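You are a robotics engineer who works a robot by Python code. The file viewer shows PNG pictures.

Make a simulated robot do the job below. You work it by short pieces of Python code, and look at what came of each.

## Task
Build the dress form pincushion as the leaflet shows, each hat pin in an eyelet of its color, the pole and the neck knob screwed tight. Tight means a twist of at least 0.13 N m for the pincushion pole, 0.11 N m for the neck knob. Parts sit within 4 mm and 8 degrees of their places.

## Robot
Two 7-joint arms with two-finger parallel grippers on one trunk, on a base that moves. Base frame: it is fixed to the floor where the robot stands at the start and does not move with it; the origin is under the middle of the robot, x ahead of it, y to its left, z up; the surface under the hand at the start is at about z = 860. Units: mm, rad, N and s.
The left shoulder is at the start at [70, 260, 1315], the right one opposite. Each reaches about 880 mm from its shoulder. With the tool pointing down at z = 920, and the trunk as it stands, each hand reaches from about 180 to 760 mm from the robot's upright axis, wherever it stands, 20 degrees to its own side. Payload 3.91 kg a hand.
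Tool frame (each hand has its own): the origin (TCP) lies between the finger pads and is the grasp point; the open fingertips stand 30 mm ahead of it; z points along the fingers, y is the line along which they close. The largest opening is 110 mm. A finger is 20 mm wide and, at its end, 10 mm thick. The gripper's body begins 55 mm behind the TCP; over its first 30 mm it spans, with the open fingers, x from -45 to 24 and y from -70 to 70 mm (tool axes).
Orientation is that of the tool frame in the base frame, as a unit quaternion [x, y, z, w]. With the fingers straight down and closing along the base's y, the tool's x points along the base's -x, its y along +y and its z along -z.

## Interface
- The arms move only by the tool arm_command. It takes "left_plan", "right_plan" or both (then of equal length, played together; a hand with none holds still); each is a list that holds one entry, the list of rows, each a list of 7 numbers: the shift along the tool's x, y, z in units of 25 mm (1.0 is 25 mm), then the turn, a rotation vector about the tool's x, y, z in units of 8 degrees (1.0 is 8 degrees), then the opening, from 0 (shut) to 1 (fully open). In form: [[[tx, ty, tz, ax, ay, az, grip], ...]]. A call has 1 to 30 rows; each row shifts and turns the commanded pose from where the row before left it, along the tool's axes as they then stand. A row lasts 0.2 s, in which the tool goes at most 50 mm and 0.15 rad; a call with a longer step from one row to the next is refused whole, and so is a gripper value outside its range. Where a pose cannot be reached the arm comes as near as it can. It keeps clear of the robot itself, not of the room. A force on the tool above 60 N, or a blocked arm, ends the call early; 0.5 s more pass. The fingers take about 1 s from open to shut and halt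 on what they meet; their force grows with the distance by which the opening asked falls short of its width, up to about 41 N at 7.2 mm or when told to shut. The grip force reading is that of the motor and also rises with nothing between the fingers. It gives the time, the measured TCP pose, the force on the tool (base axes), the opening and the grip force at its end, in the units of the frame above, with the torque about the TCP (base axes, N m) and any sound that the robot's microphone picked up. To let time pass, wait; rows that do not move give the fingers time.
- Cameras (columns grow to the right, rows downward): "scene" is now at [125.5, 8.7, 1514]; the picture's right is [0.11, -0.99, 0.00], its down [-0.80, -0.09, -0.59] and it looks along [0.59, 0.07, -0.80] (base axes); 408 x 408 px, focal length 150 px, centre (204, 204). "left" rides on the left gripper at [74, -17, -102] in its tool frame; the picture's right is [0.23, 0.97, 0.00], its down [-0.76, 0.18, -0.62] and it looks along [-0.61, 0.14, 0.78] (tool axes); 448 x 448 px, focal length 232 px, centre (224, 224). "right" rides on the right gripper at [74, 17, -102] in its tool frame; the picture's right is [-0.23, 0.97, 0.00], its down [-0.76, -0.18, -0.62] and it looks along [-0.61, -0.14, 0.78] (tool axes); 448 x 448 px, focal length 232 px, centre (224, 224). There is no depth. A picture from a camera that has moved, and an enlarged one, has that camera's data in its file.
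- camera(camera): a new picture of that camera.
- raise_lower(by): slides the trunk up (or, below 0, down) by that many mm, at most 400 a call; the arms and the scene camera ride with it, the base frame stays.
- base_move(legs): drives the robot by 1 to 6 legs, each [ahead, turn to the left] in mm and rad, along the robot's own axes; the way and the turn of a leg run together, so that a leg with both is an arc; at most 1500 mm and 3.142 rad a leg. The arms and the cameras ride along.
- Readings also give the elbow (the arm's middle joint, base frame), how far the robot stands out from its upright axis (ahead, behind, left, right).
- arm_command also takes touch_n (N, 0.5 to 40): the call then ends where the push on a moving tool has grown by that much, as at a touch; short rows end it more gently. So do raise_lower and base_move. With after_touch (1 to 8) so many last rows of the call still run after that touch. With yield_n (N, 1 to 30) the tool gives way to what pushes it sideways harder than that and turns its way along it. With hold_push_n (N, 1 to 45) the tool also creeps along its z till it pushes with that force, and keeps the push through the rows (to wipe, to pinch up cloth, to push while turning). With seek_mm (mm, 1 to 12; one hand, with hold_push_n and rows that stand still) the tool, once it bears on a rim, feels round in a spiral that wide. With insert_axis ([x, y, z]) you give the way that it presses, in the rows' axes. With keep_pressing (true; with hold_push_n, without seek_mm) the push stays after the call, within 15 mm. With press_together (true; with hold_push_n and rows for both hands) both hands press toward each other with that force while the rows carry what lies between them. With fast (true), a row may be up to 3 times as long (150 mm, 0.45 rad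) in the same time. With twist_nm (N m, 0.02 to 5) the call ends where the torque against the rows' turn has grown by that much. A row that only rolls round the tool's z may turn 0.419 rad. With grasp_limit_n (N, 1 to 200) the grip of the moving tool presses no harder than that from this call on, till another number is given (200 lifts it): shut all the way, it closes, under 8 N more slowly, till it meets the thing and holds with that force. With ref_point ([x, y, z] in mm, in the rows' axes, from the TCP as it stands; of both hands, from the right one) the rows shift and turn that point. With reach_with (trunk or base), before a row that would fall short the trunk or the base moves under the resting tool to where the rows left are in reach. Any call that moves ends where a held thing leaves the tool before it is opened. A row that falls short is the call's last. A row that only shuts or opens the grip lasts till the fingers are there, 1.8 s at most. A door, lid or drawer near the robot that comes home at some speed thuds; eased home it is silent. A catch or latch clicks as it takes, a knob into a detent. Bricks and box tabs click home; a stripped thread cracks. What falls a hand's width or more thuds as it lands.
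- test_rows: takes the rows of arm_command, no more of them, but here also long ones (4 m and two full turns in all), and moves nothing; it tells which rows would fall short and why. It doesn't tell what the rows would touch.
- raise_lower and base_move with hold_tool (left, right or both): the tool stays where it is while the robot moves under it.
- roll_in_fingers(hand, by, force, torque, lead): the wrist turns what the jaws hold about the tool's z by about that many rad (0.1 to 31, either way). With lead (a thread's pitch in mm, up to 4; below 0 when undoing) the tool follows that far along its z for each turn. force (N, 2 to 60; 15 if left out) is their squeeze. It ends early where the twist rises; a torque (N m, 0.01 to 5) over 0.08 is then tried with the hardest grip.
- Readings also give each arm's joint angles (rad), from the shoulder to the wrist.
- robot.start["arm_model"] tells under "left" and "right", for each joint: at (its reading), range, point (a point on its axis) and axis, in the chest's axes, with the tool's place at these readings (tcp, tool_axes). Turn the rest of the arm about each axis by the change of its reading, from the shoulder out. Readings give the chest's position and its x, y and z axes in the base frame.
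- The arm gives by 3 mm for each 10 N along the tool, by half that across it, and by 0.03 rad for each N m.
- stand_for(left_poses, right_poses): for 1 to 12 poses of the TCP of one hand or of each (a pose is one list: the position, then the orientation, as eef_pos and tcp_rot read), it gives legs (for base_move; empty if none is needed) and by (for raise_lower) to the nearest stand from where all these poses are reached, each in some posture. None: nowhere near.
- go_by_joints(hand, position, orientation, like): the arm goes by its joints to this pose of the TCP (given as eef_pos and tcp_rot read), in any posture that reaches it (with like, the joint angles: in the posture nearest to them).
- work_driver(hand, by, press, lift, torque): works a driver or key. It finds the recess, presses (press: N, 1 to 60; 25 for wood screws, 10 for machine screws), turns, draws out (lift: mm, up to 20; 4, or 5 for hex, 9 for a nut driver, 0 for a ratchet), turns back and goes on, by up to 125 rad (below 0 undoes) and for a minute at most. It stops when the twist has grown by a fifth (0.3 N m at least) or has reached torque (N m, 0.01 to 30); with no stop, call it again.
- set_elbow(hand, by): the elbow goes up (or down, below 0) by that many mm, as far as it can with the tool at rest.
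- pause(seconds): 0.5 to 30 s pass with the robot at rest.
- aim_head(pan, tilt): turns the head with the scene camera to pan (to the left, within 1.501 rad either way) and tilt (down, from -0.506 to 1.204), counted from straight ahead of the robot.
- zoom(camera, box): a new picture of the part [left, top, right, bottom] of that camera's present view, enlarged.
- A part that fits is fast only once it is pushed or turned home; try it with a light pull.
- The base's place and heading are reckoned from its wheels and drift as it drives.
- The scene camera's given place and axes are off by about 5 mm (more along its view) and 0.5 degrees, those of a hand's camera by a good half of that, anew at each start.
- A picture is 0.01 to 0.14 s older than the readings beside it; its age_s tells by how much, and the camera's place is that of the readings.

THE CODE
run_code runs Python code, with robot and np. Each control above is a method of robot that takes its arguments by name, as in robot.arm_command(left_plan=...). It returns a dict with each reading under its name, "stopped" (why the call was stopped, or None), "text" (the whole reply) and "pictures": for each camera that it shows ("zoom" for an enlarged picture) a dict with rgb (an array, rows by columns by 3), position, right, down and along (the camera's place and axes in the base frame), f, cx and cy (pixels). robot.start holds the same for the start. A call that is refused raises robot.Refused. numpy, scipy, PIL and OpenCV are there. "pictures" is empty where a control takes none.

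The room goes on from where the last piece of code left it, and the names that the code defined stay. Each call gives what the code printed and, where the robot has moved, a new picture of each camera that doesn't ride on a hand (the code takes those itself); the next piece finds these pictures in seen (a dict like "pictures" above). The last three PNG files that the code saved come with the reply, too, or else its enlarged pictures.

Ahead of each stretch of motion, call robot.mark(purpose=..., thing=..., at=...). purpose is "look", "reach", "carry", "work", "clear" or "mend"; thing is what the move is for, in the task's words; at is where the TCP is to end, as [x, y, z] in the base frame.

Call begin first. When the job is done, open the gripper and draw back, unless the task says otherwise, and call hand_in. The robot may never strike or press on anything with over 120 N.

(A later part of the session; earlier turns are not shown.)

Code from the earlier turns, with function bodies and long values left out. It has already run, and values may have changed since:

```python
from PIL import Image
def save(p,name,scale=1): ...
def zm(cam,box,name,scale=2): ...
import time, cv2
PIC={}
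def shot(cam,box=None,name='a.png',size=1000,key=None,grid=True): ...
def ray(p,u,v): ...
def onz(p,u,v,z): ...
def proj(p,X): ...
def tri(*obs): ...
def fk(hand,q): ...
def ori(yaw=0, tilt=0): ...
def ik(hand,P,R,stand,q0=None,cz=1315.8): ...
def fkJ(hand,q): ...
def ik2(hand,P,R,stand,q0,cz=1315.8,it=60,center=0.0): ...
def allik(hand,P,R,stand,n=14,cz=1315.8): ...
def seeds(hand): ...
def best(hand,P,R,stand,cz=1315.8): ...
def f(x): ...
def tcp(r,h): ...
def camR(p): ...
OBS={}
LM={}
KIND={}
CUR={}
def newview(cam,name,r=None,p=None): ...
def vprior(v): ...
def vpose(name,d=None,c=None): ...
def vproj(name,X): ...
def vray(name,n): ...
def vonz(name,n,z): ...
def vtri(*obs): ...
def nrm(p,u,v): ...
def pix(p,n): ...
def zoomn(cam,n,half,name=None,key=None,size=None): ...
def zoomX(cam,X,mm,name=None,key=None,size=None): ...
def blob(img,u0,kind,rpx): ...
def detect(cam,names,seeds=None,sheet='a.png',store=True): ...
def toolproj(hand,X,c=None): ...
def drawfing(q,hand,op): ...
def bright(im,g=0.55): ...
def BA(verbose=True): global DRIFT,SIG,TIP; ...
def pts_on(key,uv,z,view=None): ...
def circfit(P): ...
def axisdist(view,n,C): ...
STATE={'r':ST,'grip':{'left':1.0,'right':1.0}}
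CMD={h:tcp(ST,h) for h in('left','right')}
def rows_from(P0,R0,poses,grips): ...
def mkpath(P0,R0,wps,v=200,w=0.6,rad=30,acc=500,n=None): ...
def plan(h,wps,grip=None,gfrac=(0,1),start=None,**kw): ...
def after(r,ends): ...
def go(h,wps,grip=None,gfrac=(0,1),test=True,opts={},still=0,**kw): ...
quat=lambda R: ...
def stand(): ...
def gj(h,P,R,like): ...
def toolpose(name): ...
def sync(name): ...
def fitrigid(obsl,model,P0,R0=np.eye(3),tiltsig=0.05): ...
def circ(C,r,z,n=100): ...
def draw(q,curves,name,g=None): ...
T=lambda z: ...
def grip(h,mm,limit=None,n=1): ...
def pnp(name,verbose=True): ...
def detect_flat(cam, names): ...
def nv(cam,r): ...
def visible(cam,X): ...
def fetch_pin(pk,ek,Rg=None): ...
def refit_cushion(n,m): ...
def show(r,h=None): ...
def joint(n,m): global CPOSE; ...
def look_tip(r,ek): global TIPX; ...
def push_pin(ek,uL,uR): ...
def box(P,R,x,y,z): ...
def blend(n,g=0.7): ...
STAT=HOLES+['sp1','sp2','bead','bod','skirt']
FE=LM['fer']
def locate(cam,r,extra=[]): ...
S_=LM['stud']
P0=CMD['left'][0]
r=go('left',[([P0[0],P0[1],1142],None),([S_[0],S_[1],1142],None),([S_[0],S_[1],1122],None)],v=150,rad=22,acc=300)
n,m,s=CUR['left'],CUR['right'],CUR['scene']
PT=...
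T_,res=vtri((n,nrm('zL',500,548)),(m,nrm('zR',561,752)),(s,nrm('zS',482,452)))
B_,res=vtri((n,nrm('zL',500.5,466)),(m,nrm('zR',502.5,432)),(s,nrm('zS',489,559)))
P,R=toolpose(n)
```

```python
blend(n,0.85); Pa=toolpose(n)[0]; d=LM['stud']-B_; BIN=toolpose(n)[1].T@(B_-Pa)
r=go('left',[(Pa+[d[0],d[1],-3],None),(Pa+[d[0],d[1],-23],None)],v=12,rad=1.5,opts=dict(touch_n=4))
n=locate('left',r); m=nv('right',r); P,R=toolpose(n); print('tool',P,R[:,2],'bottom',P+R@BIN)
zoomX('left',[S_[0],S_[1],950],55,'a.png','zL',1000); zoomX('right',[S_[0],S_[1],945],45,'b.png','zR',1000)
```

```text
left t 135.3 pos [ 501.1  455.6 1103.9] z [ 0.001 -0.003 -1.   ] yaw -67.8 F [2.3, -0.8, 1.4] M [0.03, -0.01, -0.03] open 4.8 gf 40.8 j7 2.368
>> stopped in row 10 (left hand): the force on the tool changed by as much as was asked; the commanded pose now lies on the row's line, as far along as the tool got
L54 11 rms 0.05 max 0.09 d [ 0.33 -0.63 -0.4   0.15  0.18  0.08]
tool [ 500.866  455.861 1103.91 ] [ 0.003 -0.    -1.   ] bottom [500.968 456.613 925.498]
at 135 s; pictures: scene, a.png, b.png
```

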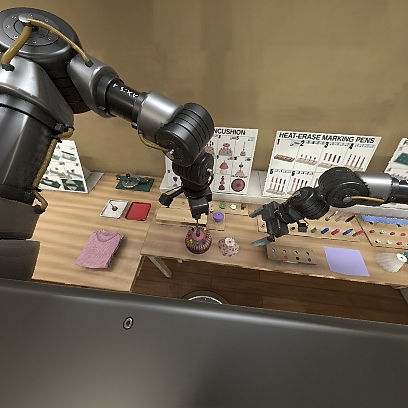

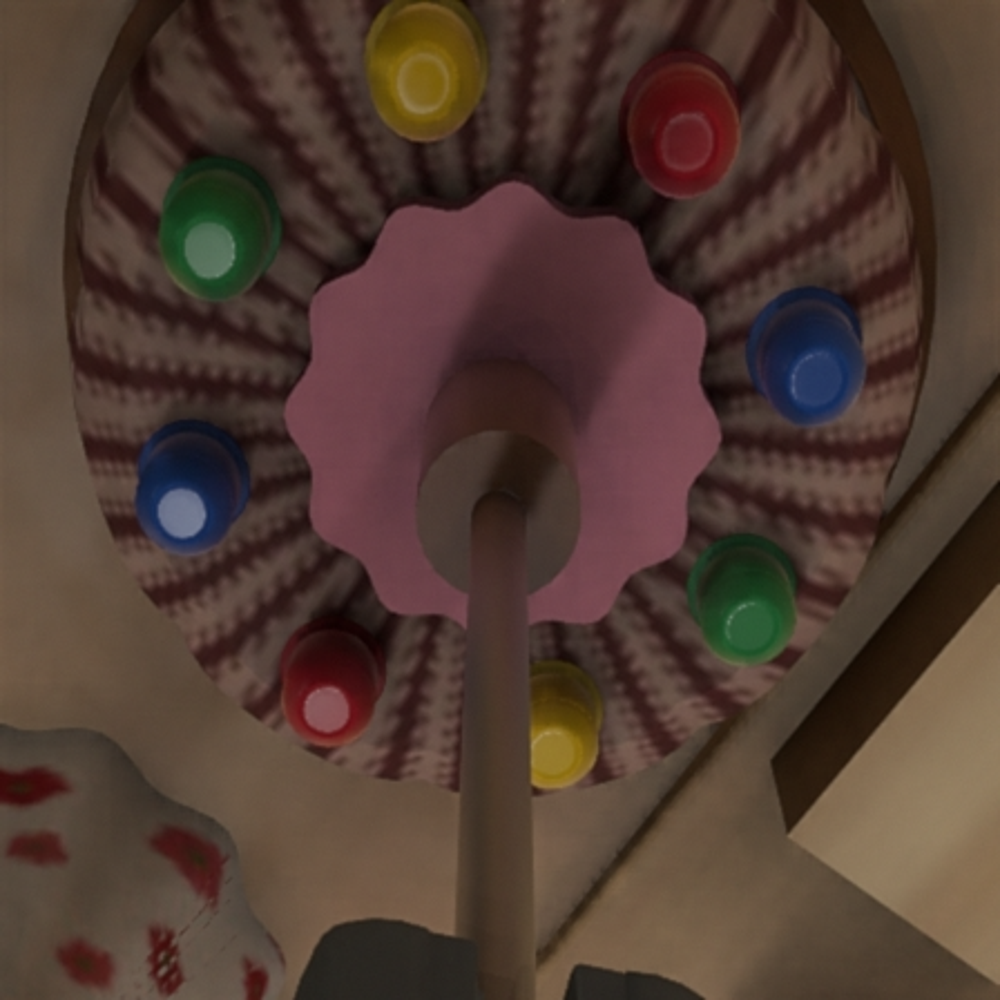

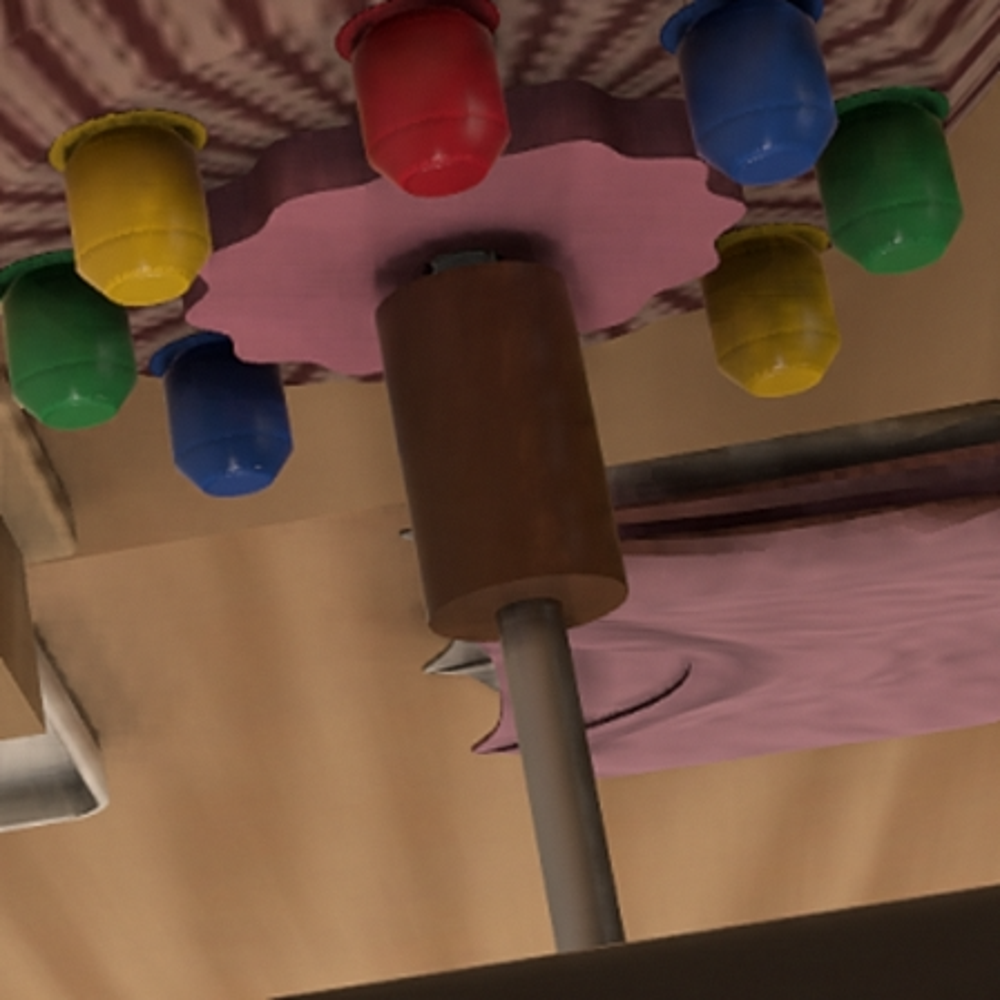

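```python
robot.mark(purpose='work',thing='screw the pincushion pole onto the stud',at=[501,456,1100.5])
def roll_rows(total,g,step=0.36):
    N=int(np.ceil(abs(total)/step))+2; w=np.ones(N); w[0]=w[-1]=0.35; w[1]=w[-2]=0.75
    w=w/w.sum()*total
    return [[0,0,0,0,0,float(a/np.radians(8)),g] for a in w]
zb0=axisdist(m,nrm('zR',527,607),LM['stud']); print('ferrule top before',zb0)
r=robot.arm_command(left_plan=[roll_rows(4.9,0.0)],hold_push_n=6,twist_nm=0.12,ref_point=[0.6,0,0]); after(r,{'left':(None,0.0)}); print(r['text'])
m=nv('right',r); detect('right',['skirt','bod'],sheet=None); pnp(m); zoomX('right',[S_[0],S_[1],945],45,'b.png','zR',1000)
s=nv('scene',r); zoomX('scene',[S_[0],S_[1],915],75,'c.png','zS',800)
```

```text
ferrule top before (0.6, 955.3)
time: 139.0
left_eef_pos: [501.2, 457.1, 1102.9]
left_tcp_rot: [-0.098, 0.995, 0.0, 0.001]
left_ft_force: [1.9, 1.8, 7.1]
left_moment: [0.03, 0.3, 0.02]
left_opening: 5.0
left_grasp_force: 41.3
left_joint angles: [1.997, 0.108, -1.911, 2.133, -1.103, 0.209, -2.531]
left_elbow: [519.6, 674.2, 1465.7]
right_eef_pos: [520.2, 230.3, 1010.0]
right_tcp_rot: [0.684, -0.682, -0.183, -0.183]
right_ft_force: [-0.7, -0.7, 0.6]
right_moment: [0.01, 0.0, 0.04]
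right_opening: 110.1
right_grasp_force: 0.0
right_joint angles: [1.538, 0.841, -1.852, 2.21, -0.824, -0.07, 1.293]
right_elbow: [459.9, -124.0, 1299.4]
left joints allow a turn about the tool's z of: [0.524, -5.411]
trunk travel left (down, up): [-827.0, 113.0]
robot x, y, heading: [107.0, 395.5, 0.019]
stands out: [495.0, 284.0, 350.0, 596.0]
chest position: [106.7, 395.8, 1317.3]
chest axes: [[0.9999, 0.0172, 0.0], [-0.0172, 0.9999, 0.0], [0.0, 0.0, 1.0]]
head pan, tilt: [0.101, 0.932]
R56 2 rms 0.01 max 0.02 d [-0.24  0.22 -0.03 -0.07 -0.08 -0.01]
at 139 s; pictures: scene, b.png, c.png
```

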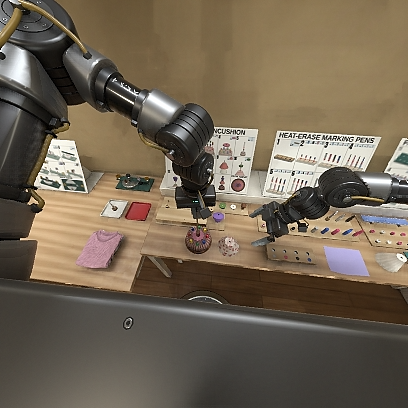

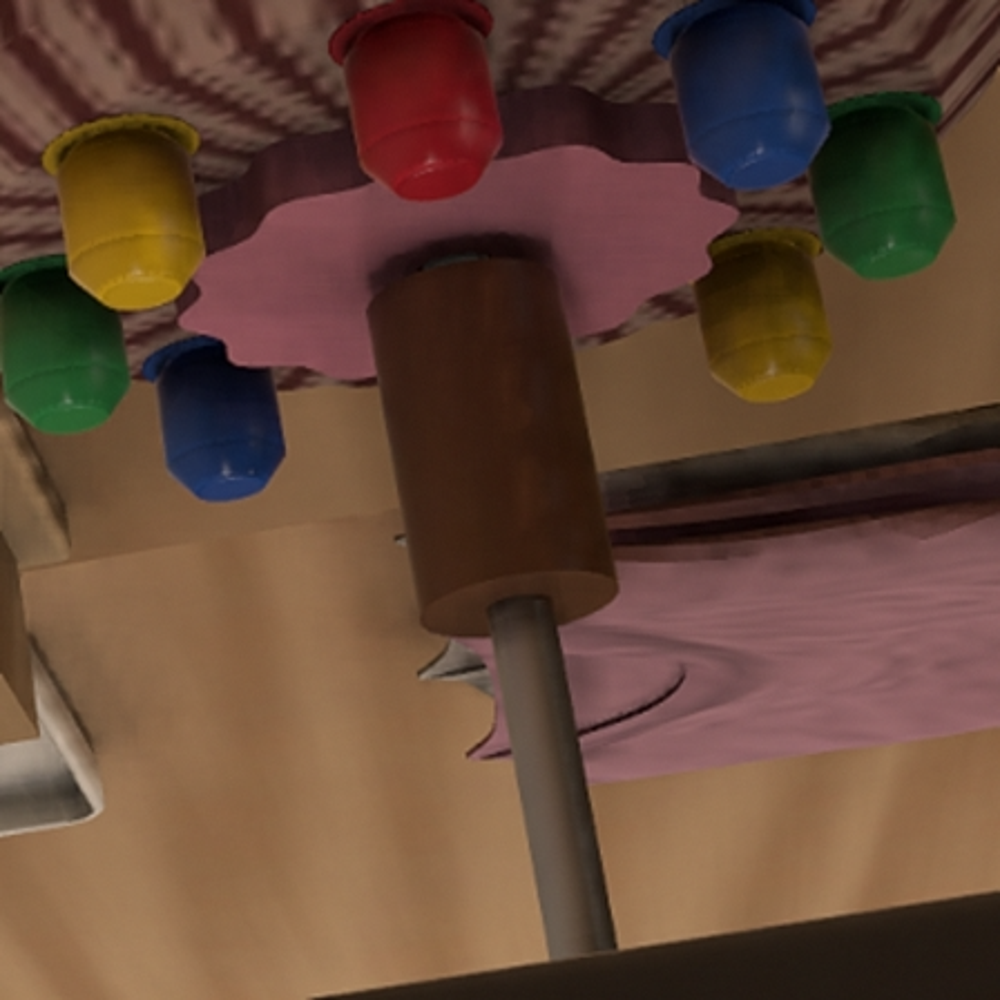

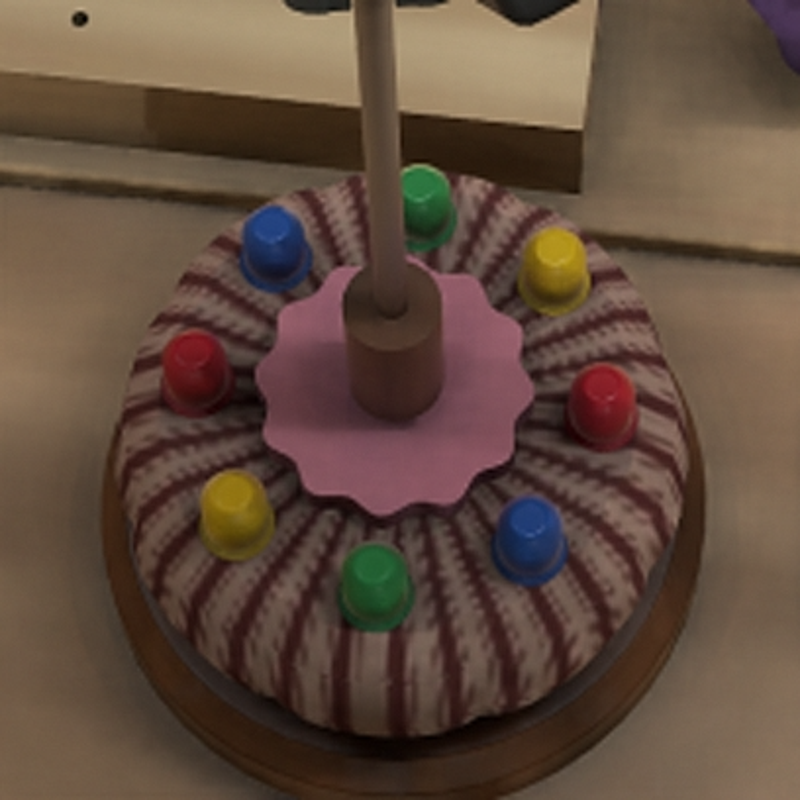

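```python
r=robot.roll_in_fingers(hand='left',by=14.0,force=15,lead=1.0); after(r,{'left':(None,r['left_opening']/110)}); print(r['text'])
m=nv('right',r); detect('right',['skirt','bod'],sheet=None); pnp(m); zoomX('right',[S_[0],S_[1],945],45,'b.png','zR',1000)
s=nv('scene',r); zoomX('scene',[S_[0],S_[1],915],75,'c.png','zS',800)
```

```text
time: 188.8
left_eef_pos: [501.7, 455.4, 1102.1]
left_tcp_rot: [0.812, -0.584, 0.005, 0.003]
left_ft_force: [-0.2, 0.3, 0.5]
left_mean force: [-0.09, -0.06, -0.16]
left_moment: [0.03, 0.0, 0.03]
left_opening: 12.2
left_grasp_force: 0.0
left_joint angles: [1.761, 0.155, -1.611, 2.121, -1.454, 0.148, -0.864]
left_elbow: [543.5, 690.9, 1388.8]
right_eef_pos: [520.4, 230.2, 1009.9]
right_tcp_rot: [0.684, -0.682, -0.184, -0.182]
right_ft_force: [0.3, 0.6, 0.6]
right_mean force: [0.24, -0.28, 0.0]
right_moment: [0.02, 0.02, 0.04]
right_opening: 110.1
right_grasp_force: 0.0
right_joint angles: [1.538, 0.841, -1.852, 2.21, -0.824, -0.07, 1.293]
right_elbow: [459.9, -124.0, 1299.4]
trunk travel left (down, up): [-827.0, 113.0]
robot x, y, heading: [107.0, 395.5, 0.019]
stands out: [514.0, 284.0, 355.0, 596.0]
chest position: [106.9, 395.6, 1317.3]
chest axes: [[0.9999, 0.0171, -0.0002], [-0.0171, 0.9999, 0.0001], [0.0002, -0.0001, 1.0]]
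head pan, tilt: [0.101, 0.932]
fingers rolled: 13.998
strokes: 6
R58 1 rms 0.02 max 0.02 d [-0.28  0.21  0.09 -0.06 -0.07 -0.01]
at 189 s; pictures: scene, b.png, c.png
```

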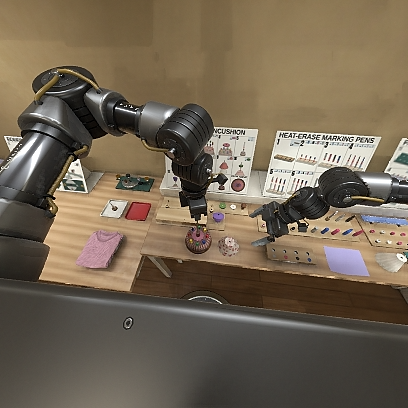

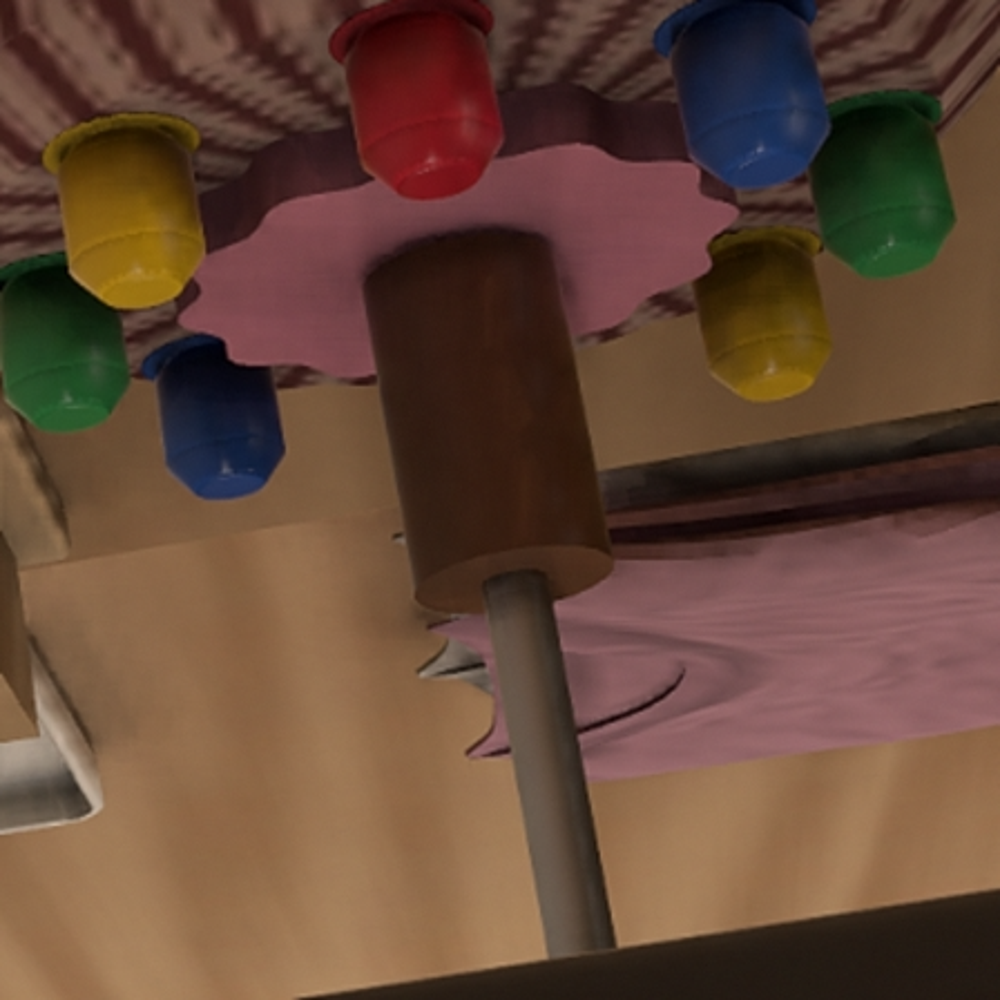

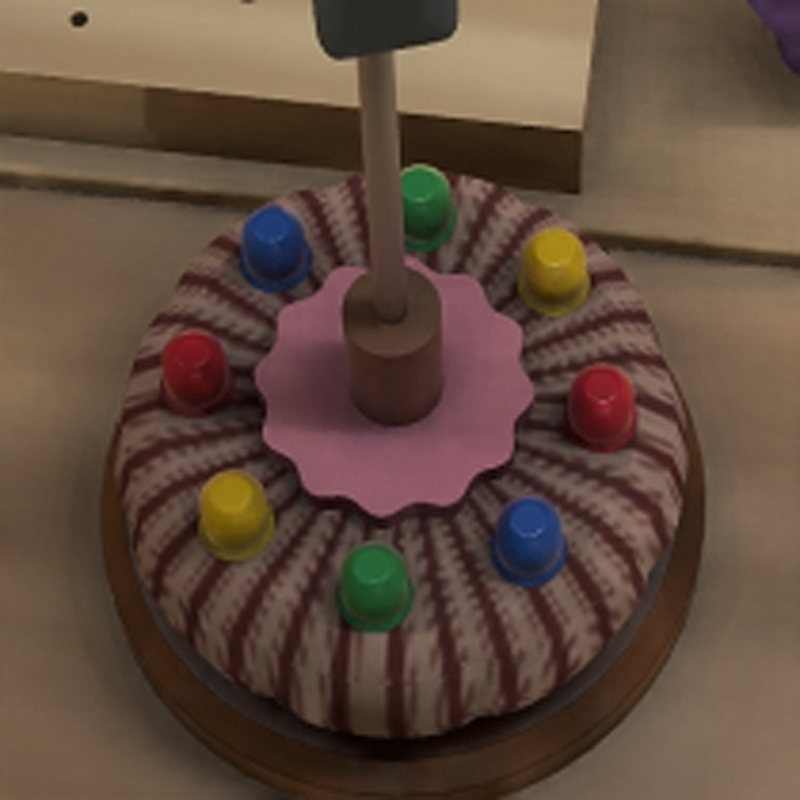

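```python
m=CUR['right']
n=locate('left',r); P,R=toolpose(n); print('tool',P,R[:,2])
shot('left',None,'a.png',key='z',size=1000); zoomX('left',P+[0,0,-5],35,'b.png','zL',1000); zoomX('left',[501,456.5,935],55,'c.png','zL2',1000)
```

```text
L60 10 rms 0.06 max 0.10 d [ 0.05 -0.98  0.12  0.19 -0.03  0.15]
tool [ 500.764  455.963 1101.191] [ 0.005 -0.012 -1.   ]
at 189 s; pictures: a.png, b.png, c.png
```

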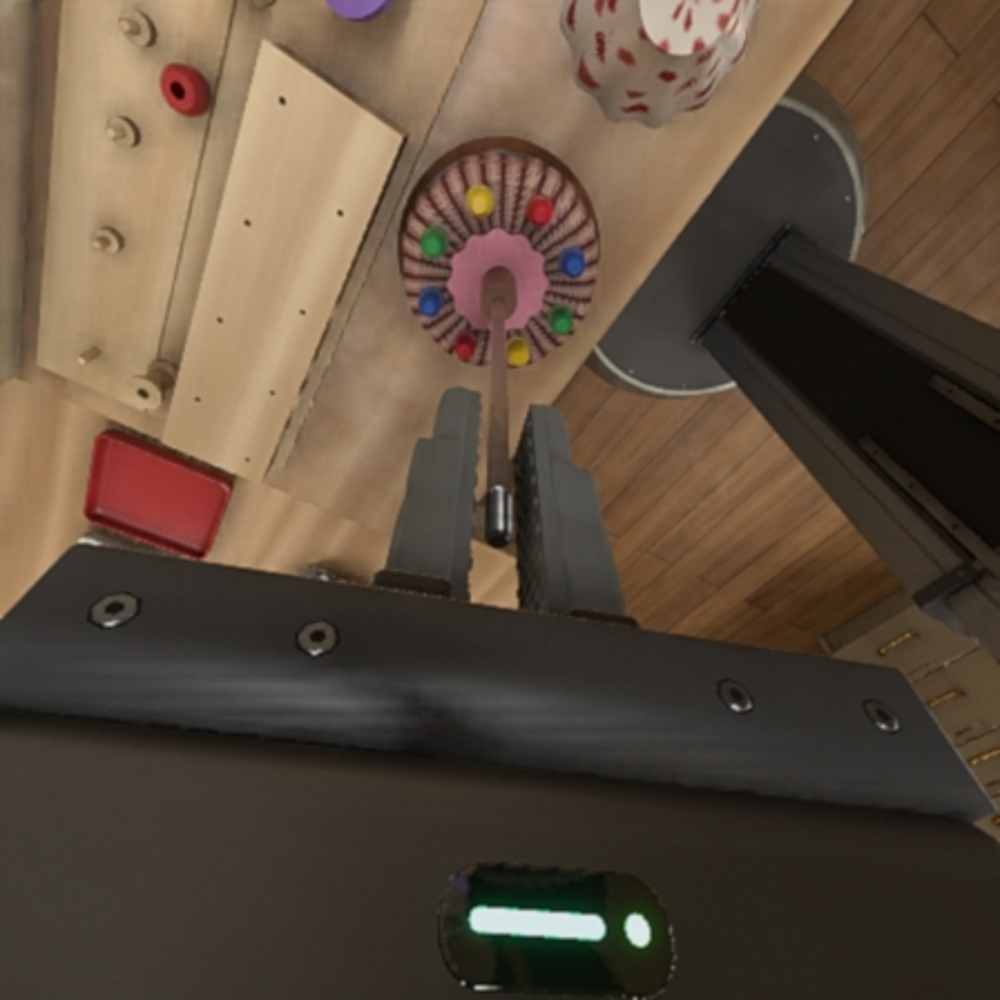

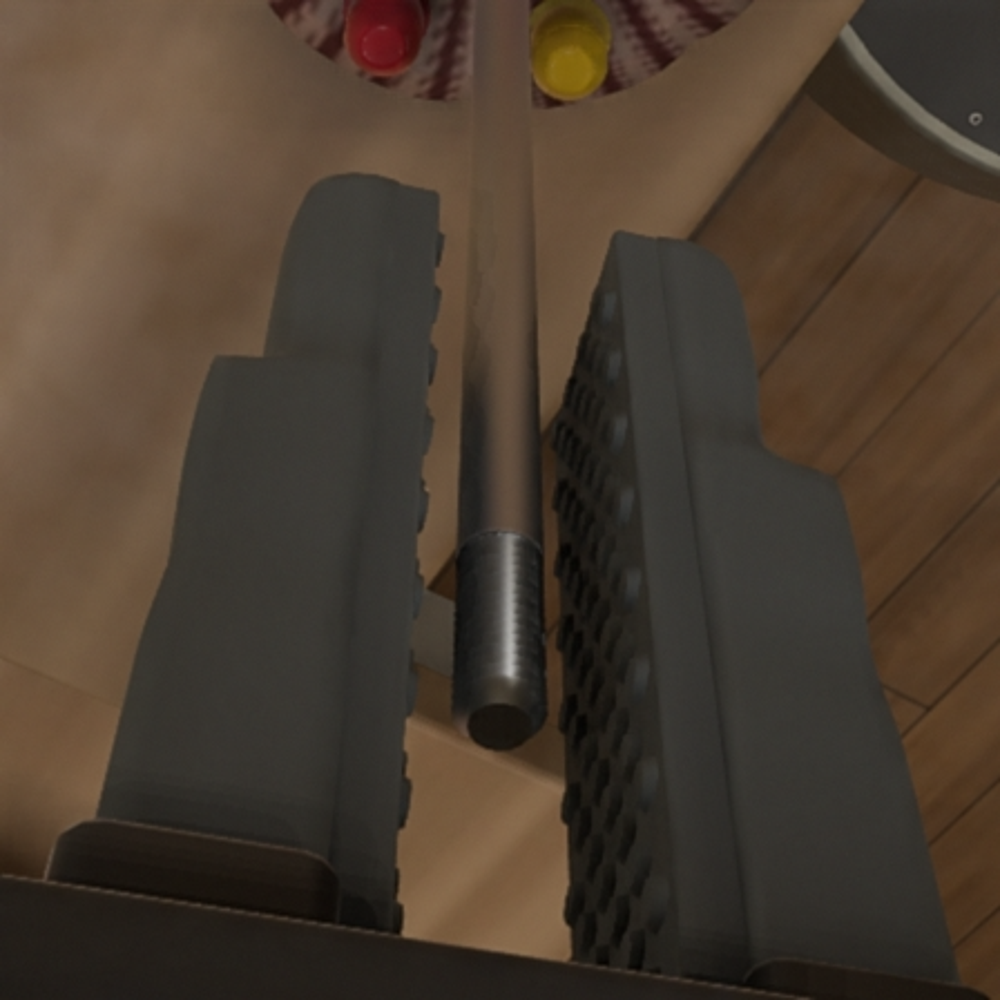

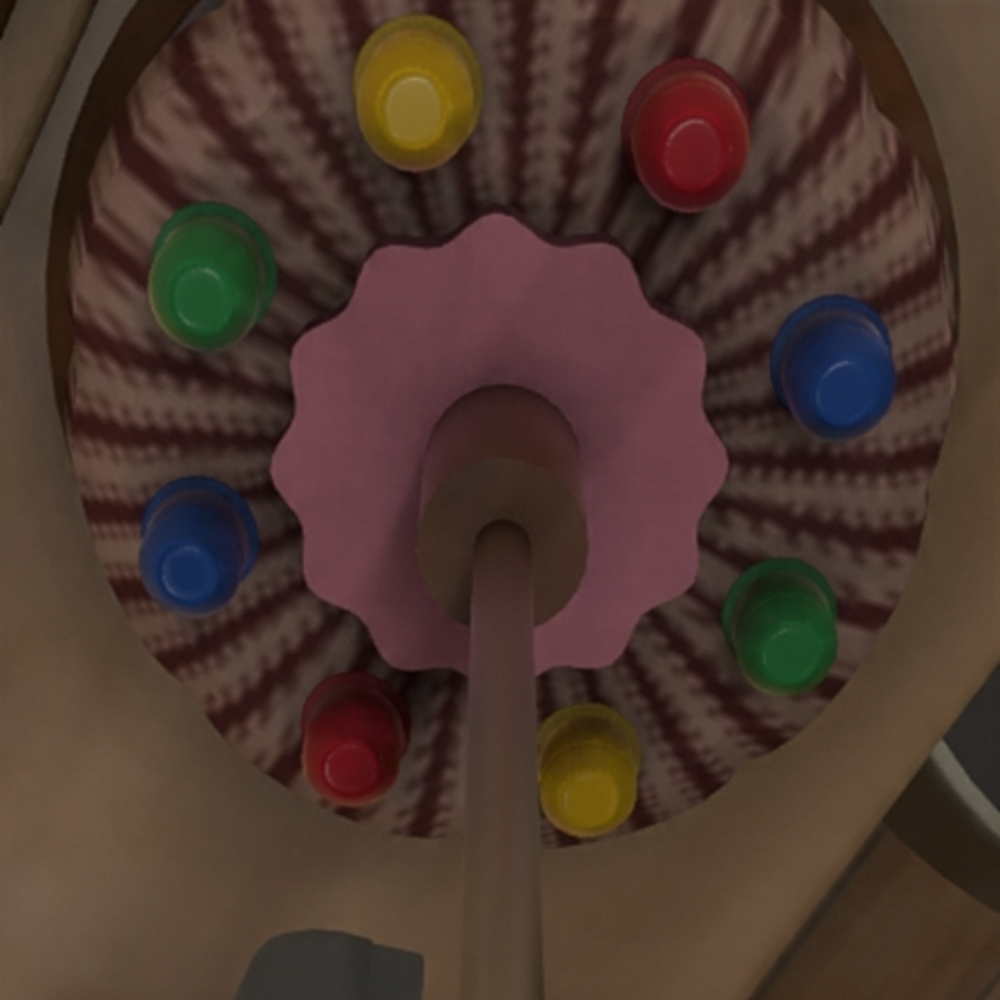

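```python
T_,res=vtri((n,nrm('zL2',502,545)),(m,nrm('zR',516,578))); print('ferrule top',T_,res)
print('tip',axisdist(n,nrm('zL',499,726),T_), vonz(n,nrm('zL',499,726),T_[2]+167))
AX=T_.copy()
yaw=np.degrees(np.arctan2(-R[1,0],-R[0,0])); print(yaw)
CMD['left']=(P,R)
rows,e,g=plan('left',[([AX[0],AX[1],P[2]],ori(yaw))],v=10,w=0.05); print(np.array(rows))
print(robot.test_rows(left_plan=[rows+[[0,0,0,0,0,0.1/np.radians(8),0]]*24])['text'])
```

```text
ferrule top [500.88  455.988 952.651] [0.14, 0.14]
tip (0.1, 1119.6) [ 500.787  455.924 1119.651]
108.52515834154865
[[ 0.    -0.002  0.    -0.002 -0.046  0.     0.111]
 [ 0.    -0.002  0.    -0.002 -0.046  0.     0.111]]
left hand would fall short: row 26 (row 26: joint 3, 7 at its end (1 is at the shoulder); short by 1.0 mm and 0.105 rad; another posture of the arm reaches the last pose; with reach_with the robot looks for a place from which the rows are in reach)
at 189 s; pictures: scene
```

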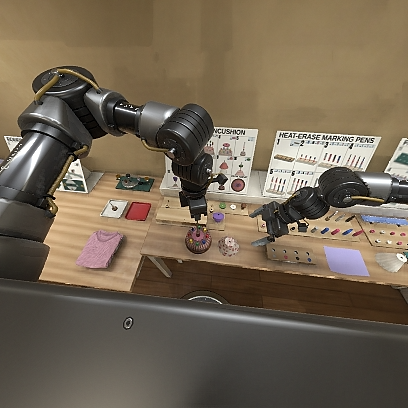

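```python
g=STATE['grip']['left']
back=roll_rows(-3.0,g,0.38); back=[rows[0][:6]+[g],rows[1][:6]+[g]]+back
r=robot.arm_command(left_plan=[back+[[0,0,0,0,0,0,0]]],grasp_limit_n=200); after(r,{'left':(None,0.0)}); show(r,'left')
fw=[0.1,0.2,0.25,0.25,0.25,0.25,0.2]+[0.16]*22
r=robot.arm_command(left_plan=[[[0,0,0,0,0,float(a/np.radians(8)),0] for a in fw]],hold_push_n=12,twist_nm=0.17); after(r,{'left':(None,0.0)}); print(r['text'])
m=nv('right',r); detect('right',['skirt','bod'],sheet=None); pnp(m); zoomX('right',[S_[0],S_[1],945],45,'b.png','zR',1000)
s=nv('scene',r); zoomX('scene',[S_[0],S_[1],915],75,'c.png','zS',800)
```

```text
left t 192.1 pos [ 501.4  455.3 1101.6] z [ 0.001  0.002 -1.   ] yaw -79.4 F [-0.5, -1.1, 1.1] M [-0.01, 0.05, 0.03] open 4.9 gf 41.4 j7 2.161
time: 198.4
left_eef_pos: [501.5, 456.8, 1099.8]
left_tcp_rot: [0.061, 0.998, 0.0, -0.001]
left_ft_force: [0.0, 1.3, 14.4]
left_moment: [0.05, 0.07, 0.04]
left_opening: 4.9
left_grasp_force: 40.4
left_joint angles: [2.0, 0.103, -1.93, 2.128, -1.084, 0.206, -2.855]
left_elbow: [521.4, 675.6, 1465.7]
right_eef_pos: [520.9, 230.5, 1011.1]
right_tcp_rot: [0.684, -0.682, -0.183, -0.183]
right_ft_force: [0.7, 0.0, 1.0]
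right_moment: [-0.02, -0.02, 0.0]
right_opening: 110.1
right_grasp_force: 0.0
right_joint angles: [1.538, 0.841, -1.852, 2.208, -0.824, -0.07, 1.293]
right_elbow: [459.9, -124.0, 1299.4]
left joints allow a turn about the tool's z of: [0.175, -5.76]
trunk travel left (down, up): [-827.0, 113.0]
robot x, y, heading: [107.0, 395.5, 0.019]
stands out: [493.0, 284.0, 348.0, 596.0]
chest position: [105.8, 395.0, 1317.4]
chest axes: [[0.9999, 0.0172, 0.0007], [-0.0172, 0.9999, 0.0], [-0.0007, 0.0, 1.0]]
head pan, tilt: [0.101, 0.932]
R61 2 rms 0.03 max 0.04 d [ 0.49 -0.39 -0.14  0.09  0.15 -0.02]
at 198 s; pictures: scene, b.png, c.png
```

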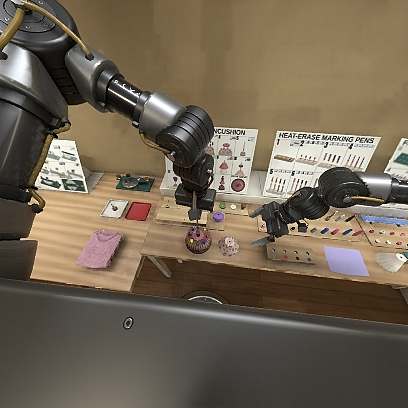

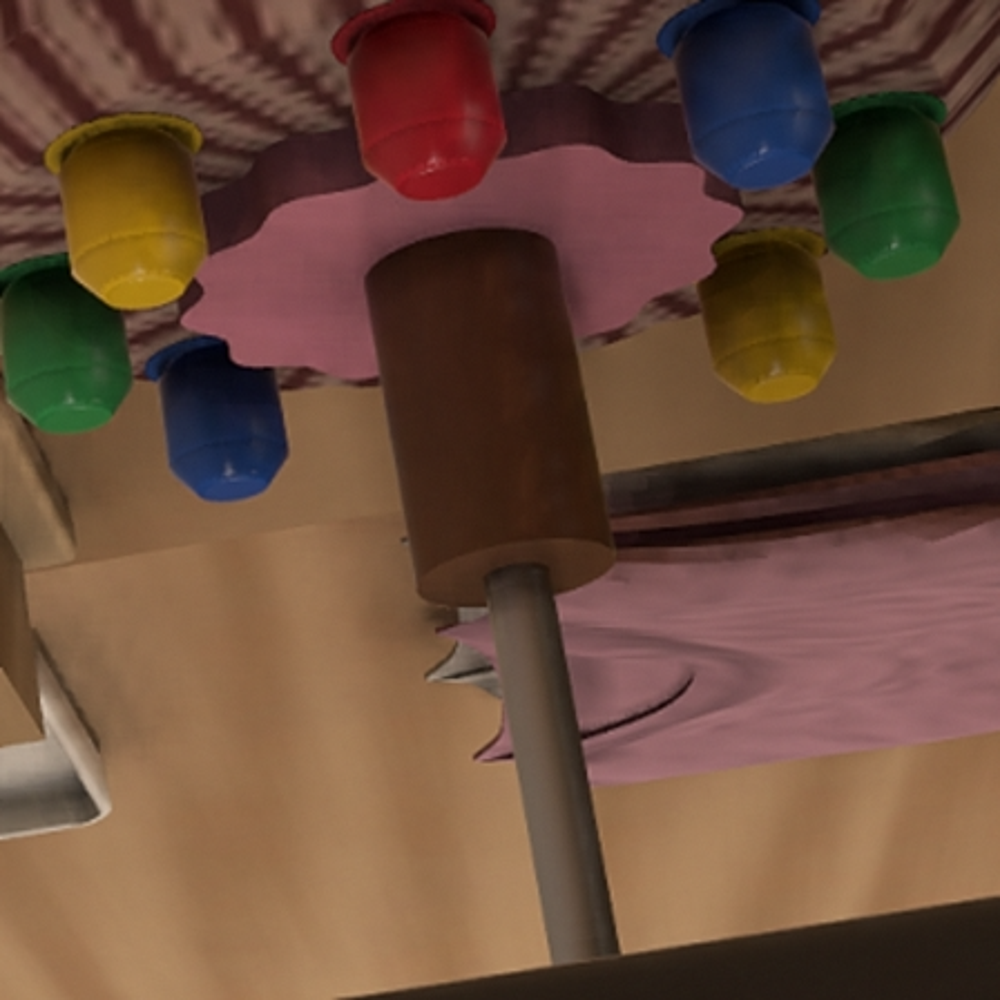

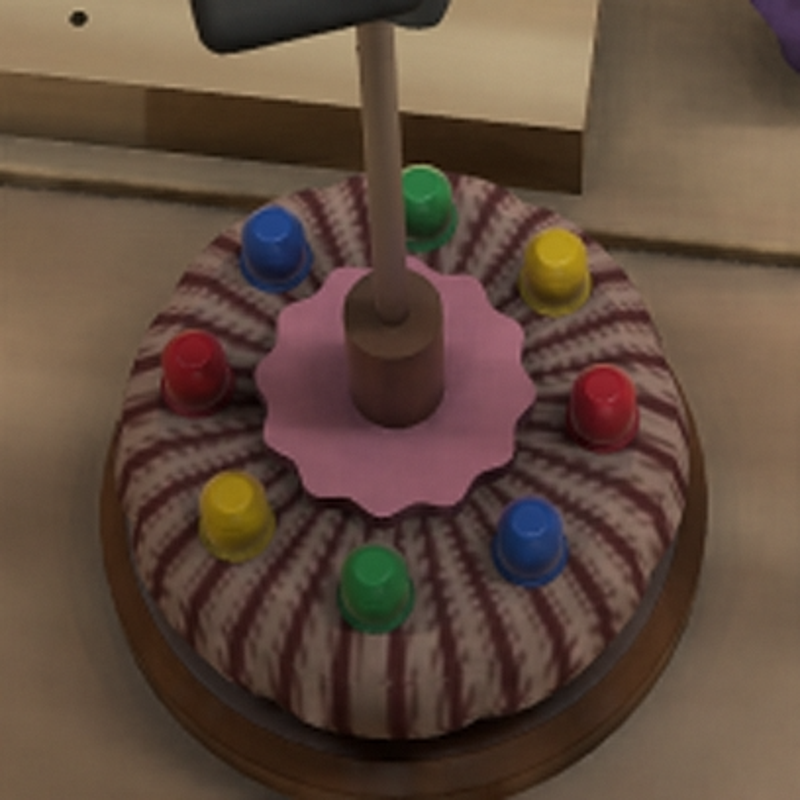

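```python
g=13/110
up=[[0,0,-3.0/25,0,0,0,g]]   # take the push off as the fingers open
r=robot.arm_command(left_plan=[[[0,0,0,0,0,0,g]]+roll_rows(-5.2,g,0.39)+[[0,0,0,0,0,0,0]]]); after(r,{'left':(None,0.0)}); show(r,'left')
fw=[0.03,0.06]+[0.09]*27
r=robot.arm_command(left_plan=[[[0,0,0,0,0,float(a/np.radians(8)),0] for a in fw]],hold_push_n=12,twist_nm=0.17); after(r,{'left':(None,0.0)}); print(r['text'])
m=nv('right',r); detect('right',['skirt','bod'],sheet=None); pnp(m); zoomX('right',[S_[0],S_[1],945],45,'b.png','zR',1000)
s=nv('scene',r); zoomX('scene',[S_[0],S_[1],915],75,'c.png','zS',800)
```

```text
left t 203.6 pos [ 501.   456.7 1095.7] z [ 0.001 -0.003 -1.   ] yaw -69.0 F [0.2, -0.8, 0.1] M [0.0, 0.09, 0.04] open 4.8 gf 41.1 j7 2.342
time: 211.3
left_eef_pos: [500.8, 455.7, 1094.1]
left_tcp_rot: [0.957, -0.289, 0.004, 0.002]
left_ft_force: [1.2, -1.0, 12.6]
left_moment: [0.03, 0.1, 0.08]
left_opening: 4.8
left_grasp_force: 41.2
left_joint angles: [1.958, 0.112, -1.897, 2.133, -1.131, 0.175, -0.175]
left_elbow: [525.5, 677.2, 1453.0]
right_eef_pos: [519.1, 230.0, 1010.1]
right_tcp_rot: [0.684, -0.682, -0.183, -0.183]
right_ft_force: [0.1, 0.6, -0.7]
right_moment: [-0.01, 0.01, 0.02]
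right_opening: 110.1
right_grasp_force: 0.0
right_joint angles: [1.539, 0.841, -1.85, 2.21, -0.824, -0.07, 1.295]
right_elbow: [461.6, -121.1, 1299.5]
left joints allow a turn about the tool's z of: [2.793, -3.142]
trunk travel left (down, up): [-827.0, 113.0]
robot x, y, heading: [107.0, 395.5, 0.019]
stands out: [499.0, 284.0, 350.0, 596.0]
chest position: [106.1, 394.5, 1316.8]
chest axes: [[0.9999, 0.0171, 0.0007], [-0.0171, 0.9999, 0.0004], [-0.0007, -0.0004, 1.0]]
head pan, tilt: [0.101, 0.932]
R63 2 rms 0.02 max 0.02 d [-0.01 -0.06  0.04  0.01  0.02 -0.04]
at 211 s; pictures: scene, b.png, c.png
```

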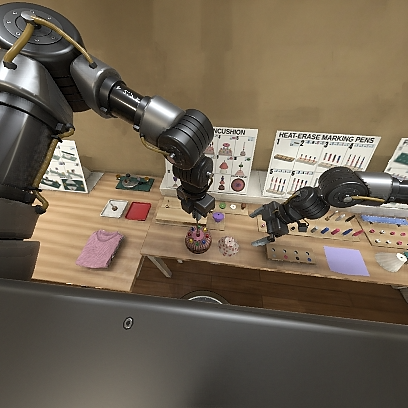

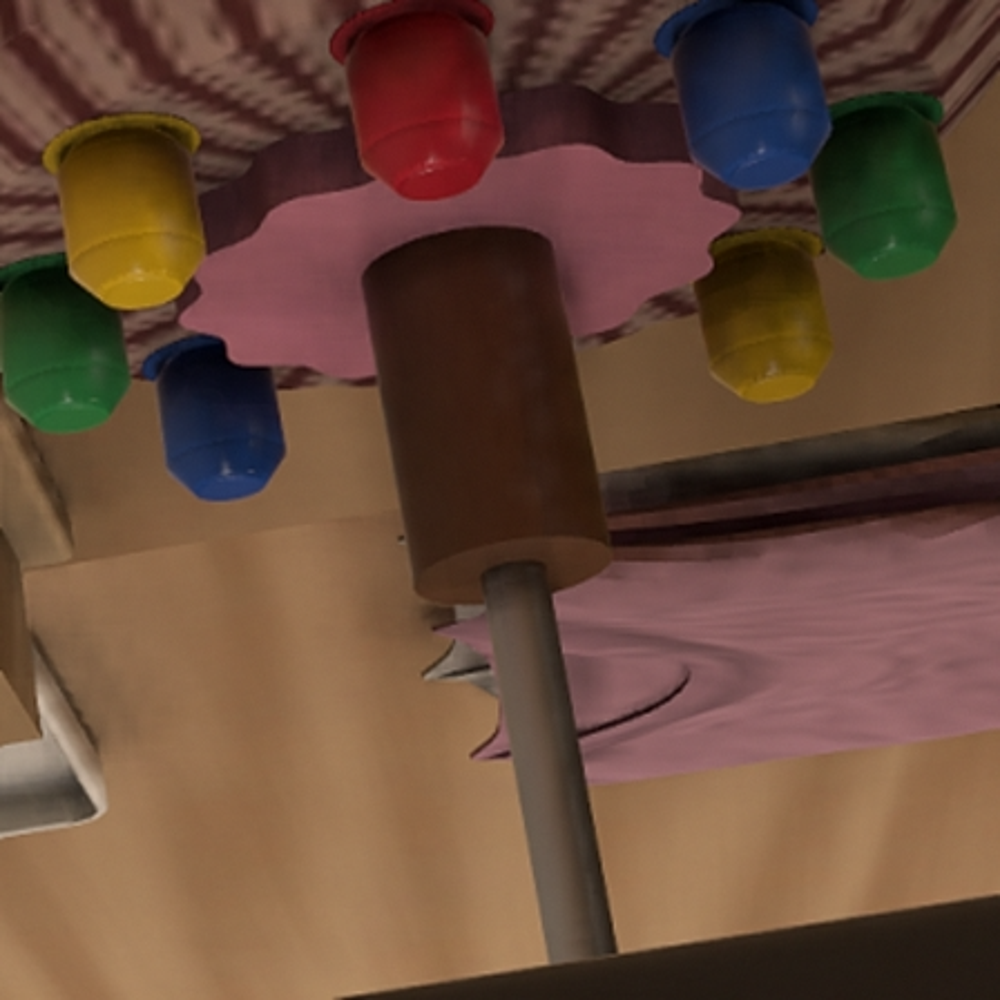

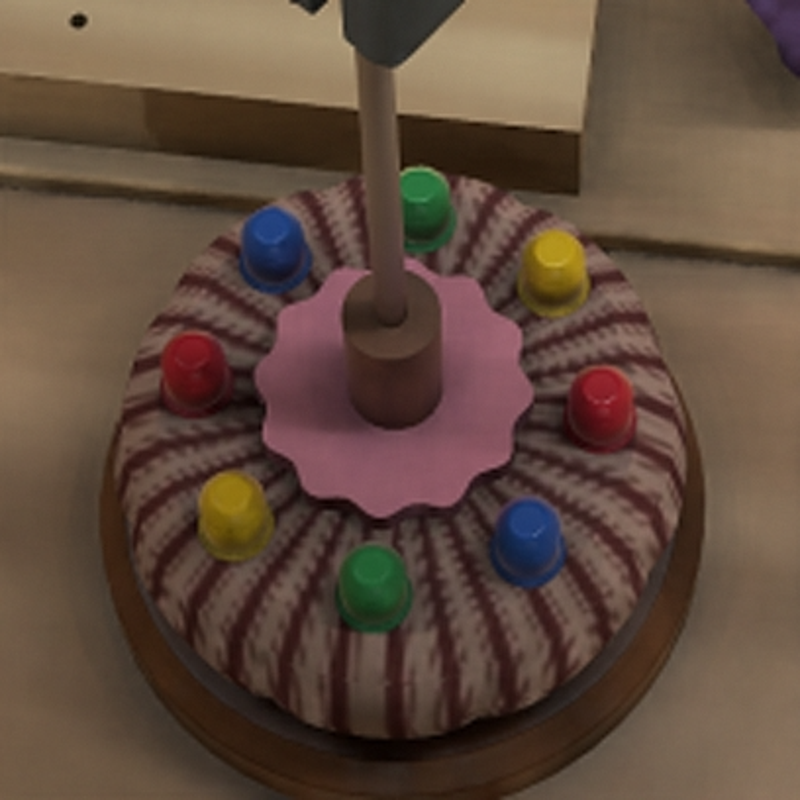

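```python
r=robot.pause(seconds=1.0); print([l for l in r['text'].split('\n') if l.startswith('left_m') or 'ft_force' in l]); STATE['r']=r
def stretch(im):
    f=cv2.GaussianBlur(im.astype(np.float32),(0,0),1.5); lo,hi=np.percentile(f,[2,75]); return np.clip((f-lo)/(hi-lo)*255,0,255).astype(np.uint8)
def ferr_pics(tag):
    n=nv('left',STATE['r']); m=nv('right',STATE['r'])
    a=zoomX('left',AX-[0,0,8],14,None,'fL'+tag,600); b=zoomX('right',AX-[0,0,14],19,None,'fR'+tag,600); c=zoomX('right',[501,410,872],45,None,'fB'+tag,600)
    return np.hstack([stretch(a['rgb']),stretch(b['rgb']),stretch(c['rgb'])])
F0=ferr_pics('0'); Image.fromarray(F0).save('a.png')
```

```text
['left_ft_force: [0.7, -0.5, 13.2]', 'left_mean force: [0.55, -1.12, 12.68]', 'left_moment: [0.0, 0.02, -0.01]', 'right_ft_force: [0.3, 1.0, 0.3]']
at 212 s; pictures: scene, a.png
```

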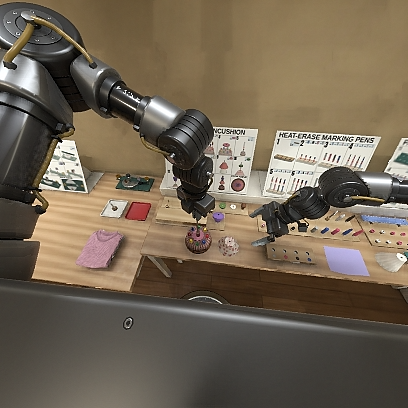

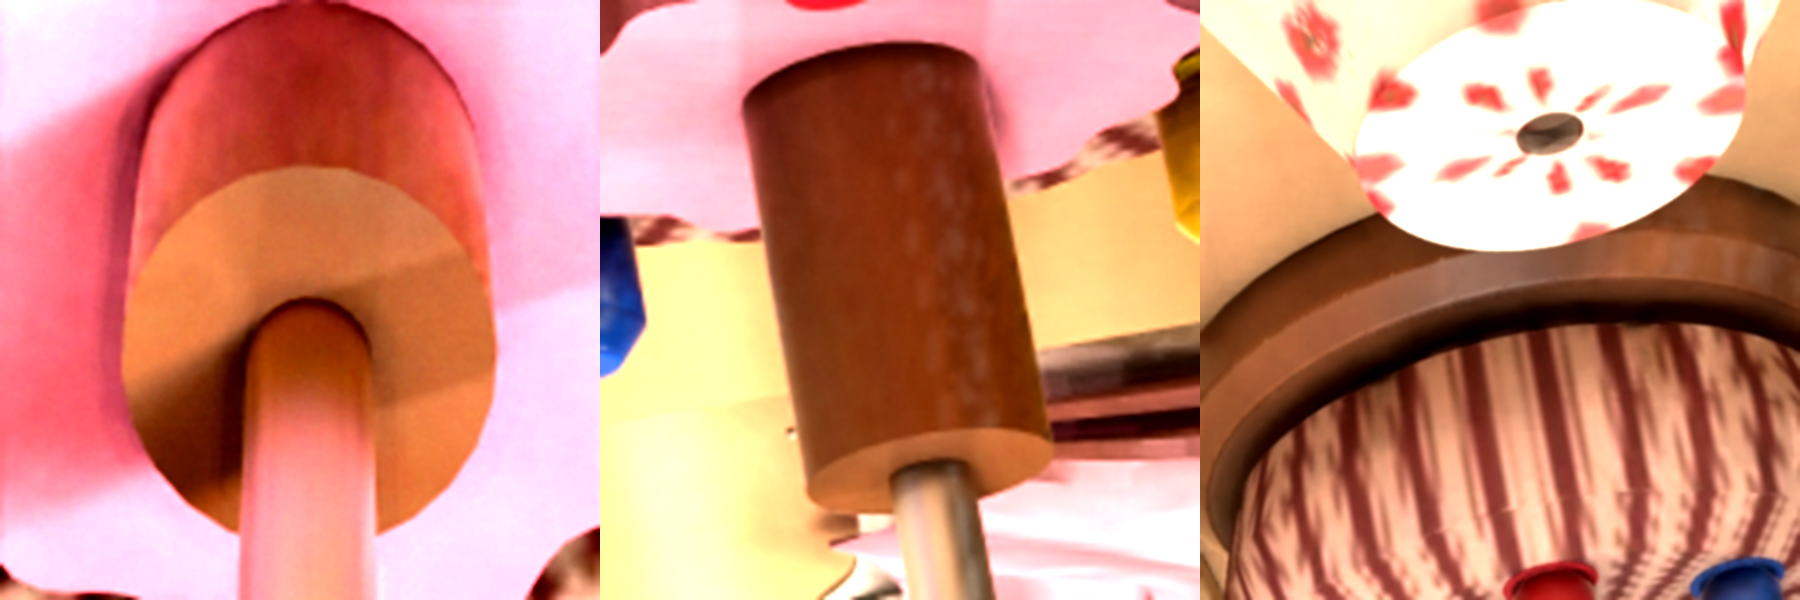

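```python
fw=[0.04]+[0.08]*7
r=robot.arm_command(left_plan=[[[0,0,0,0,0,float(a/np.radians(8)),0] for a in fw]],hold_push_n=12,twist_nm=0.17); after(r,{'left':(None,0.0)}); show(r,'left')
F1=ferr_pics('1'); Image.fromarray(np.vstack([F0,F1])).save('a.png')
def unwrap(key,C,rad,z0,z1,a0,a1):
    q=PIC[key]; A,Z=np.meshgrid(np.radians(np.arange(a0,a1,0.25)),np.linspace(z1,z0,200)); X=np.stack([C[0]+rad*np.cos(A),C[1]+rad*np.sin(A),Z],-1)
    u=pix(q,vproj(q['view'],X)).astype(np.float32); im=cv2.remap(q['rgb'],u[...,0],u[...,1],cv2.INTER_LINEAR).astype(np.float32).sum(2)
    d=cv2.GaussianBlur(im,(0,0),2)/cv2.GaussianBlur(im,(0,0),25); return np.clip(128+(d-1)*1500,0,255).astype(np.uint8)
Image.fromarray(np.vstack([unwrap('fR'+t,AX,9,924,950,-165,-15) for t in '01'])).resize((1200,800)).save('b.png')
```

```text
left t 214.7 pos [ 500.7  455.7 1093.6] z [ 0.004 -0.005 -1.   ] yaw 112.3 F [1.1, 0.2, 13.9] M [0.0, 0.11, 0.04] open 4.8 gf 41.2 j7 -0.775
at 215 s; pictures: scene, a.png, b.png
```

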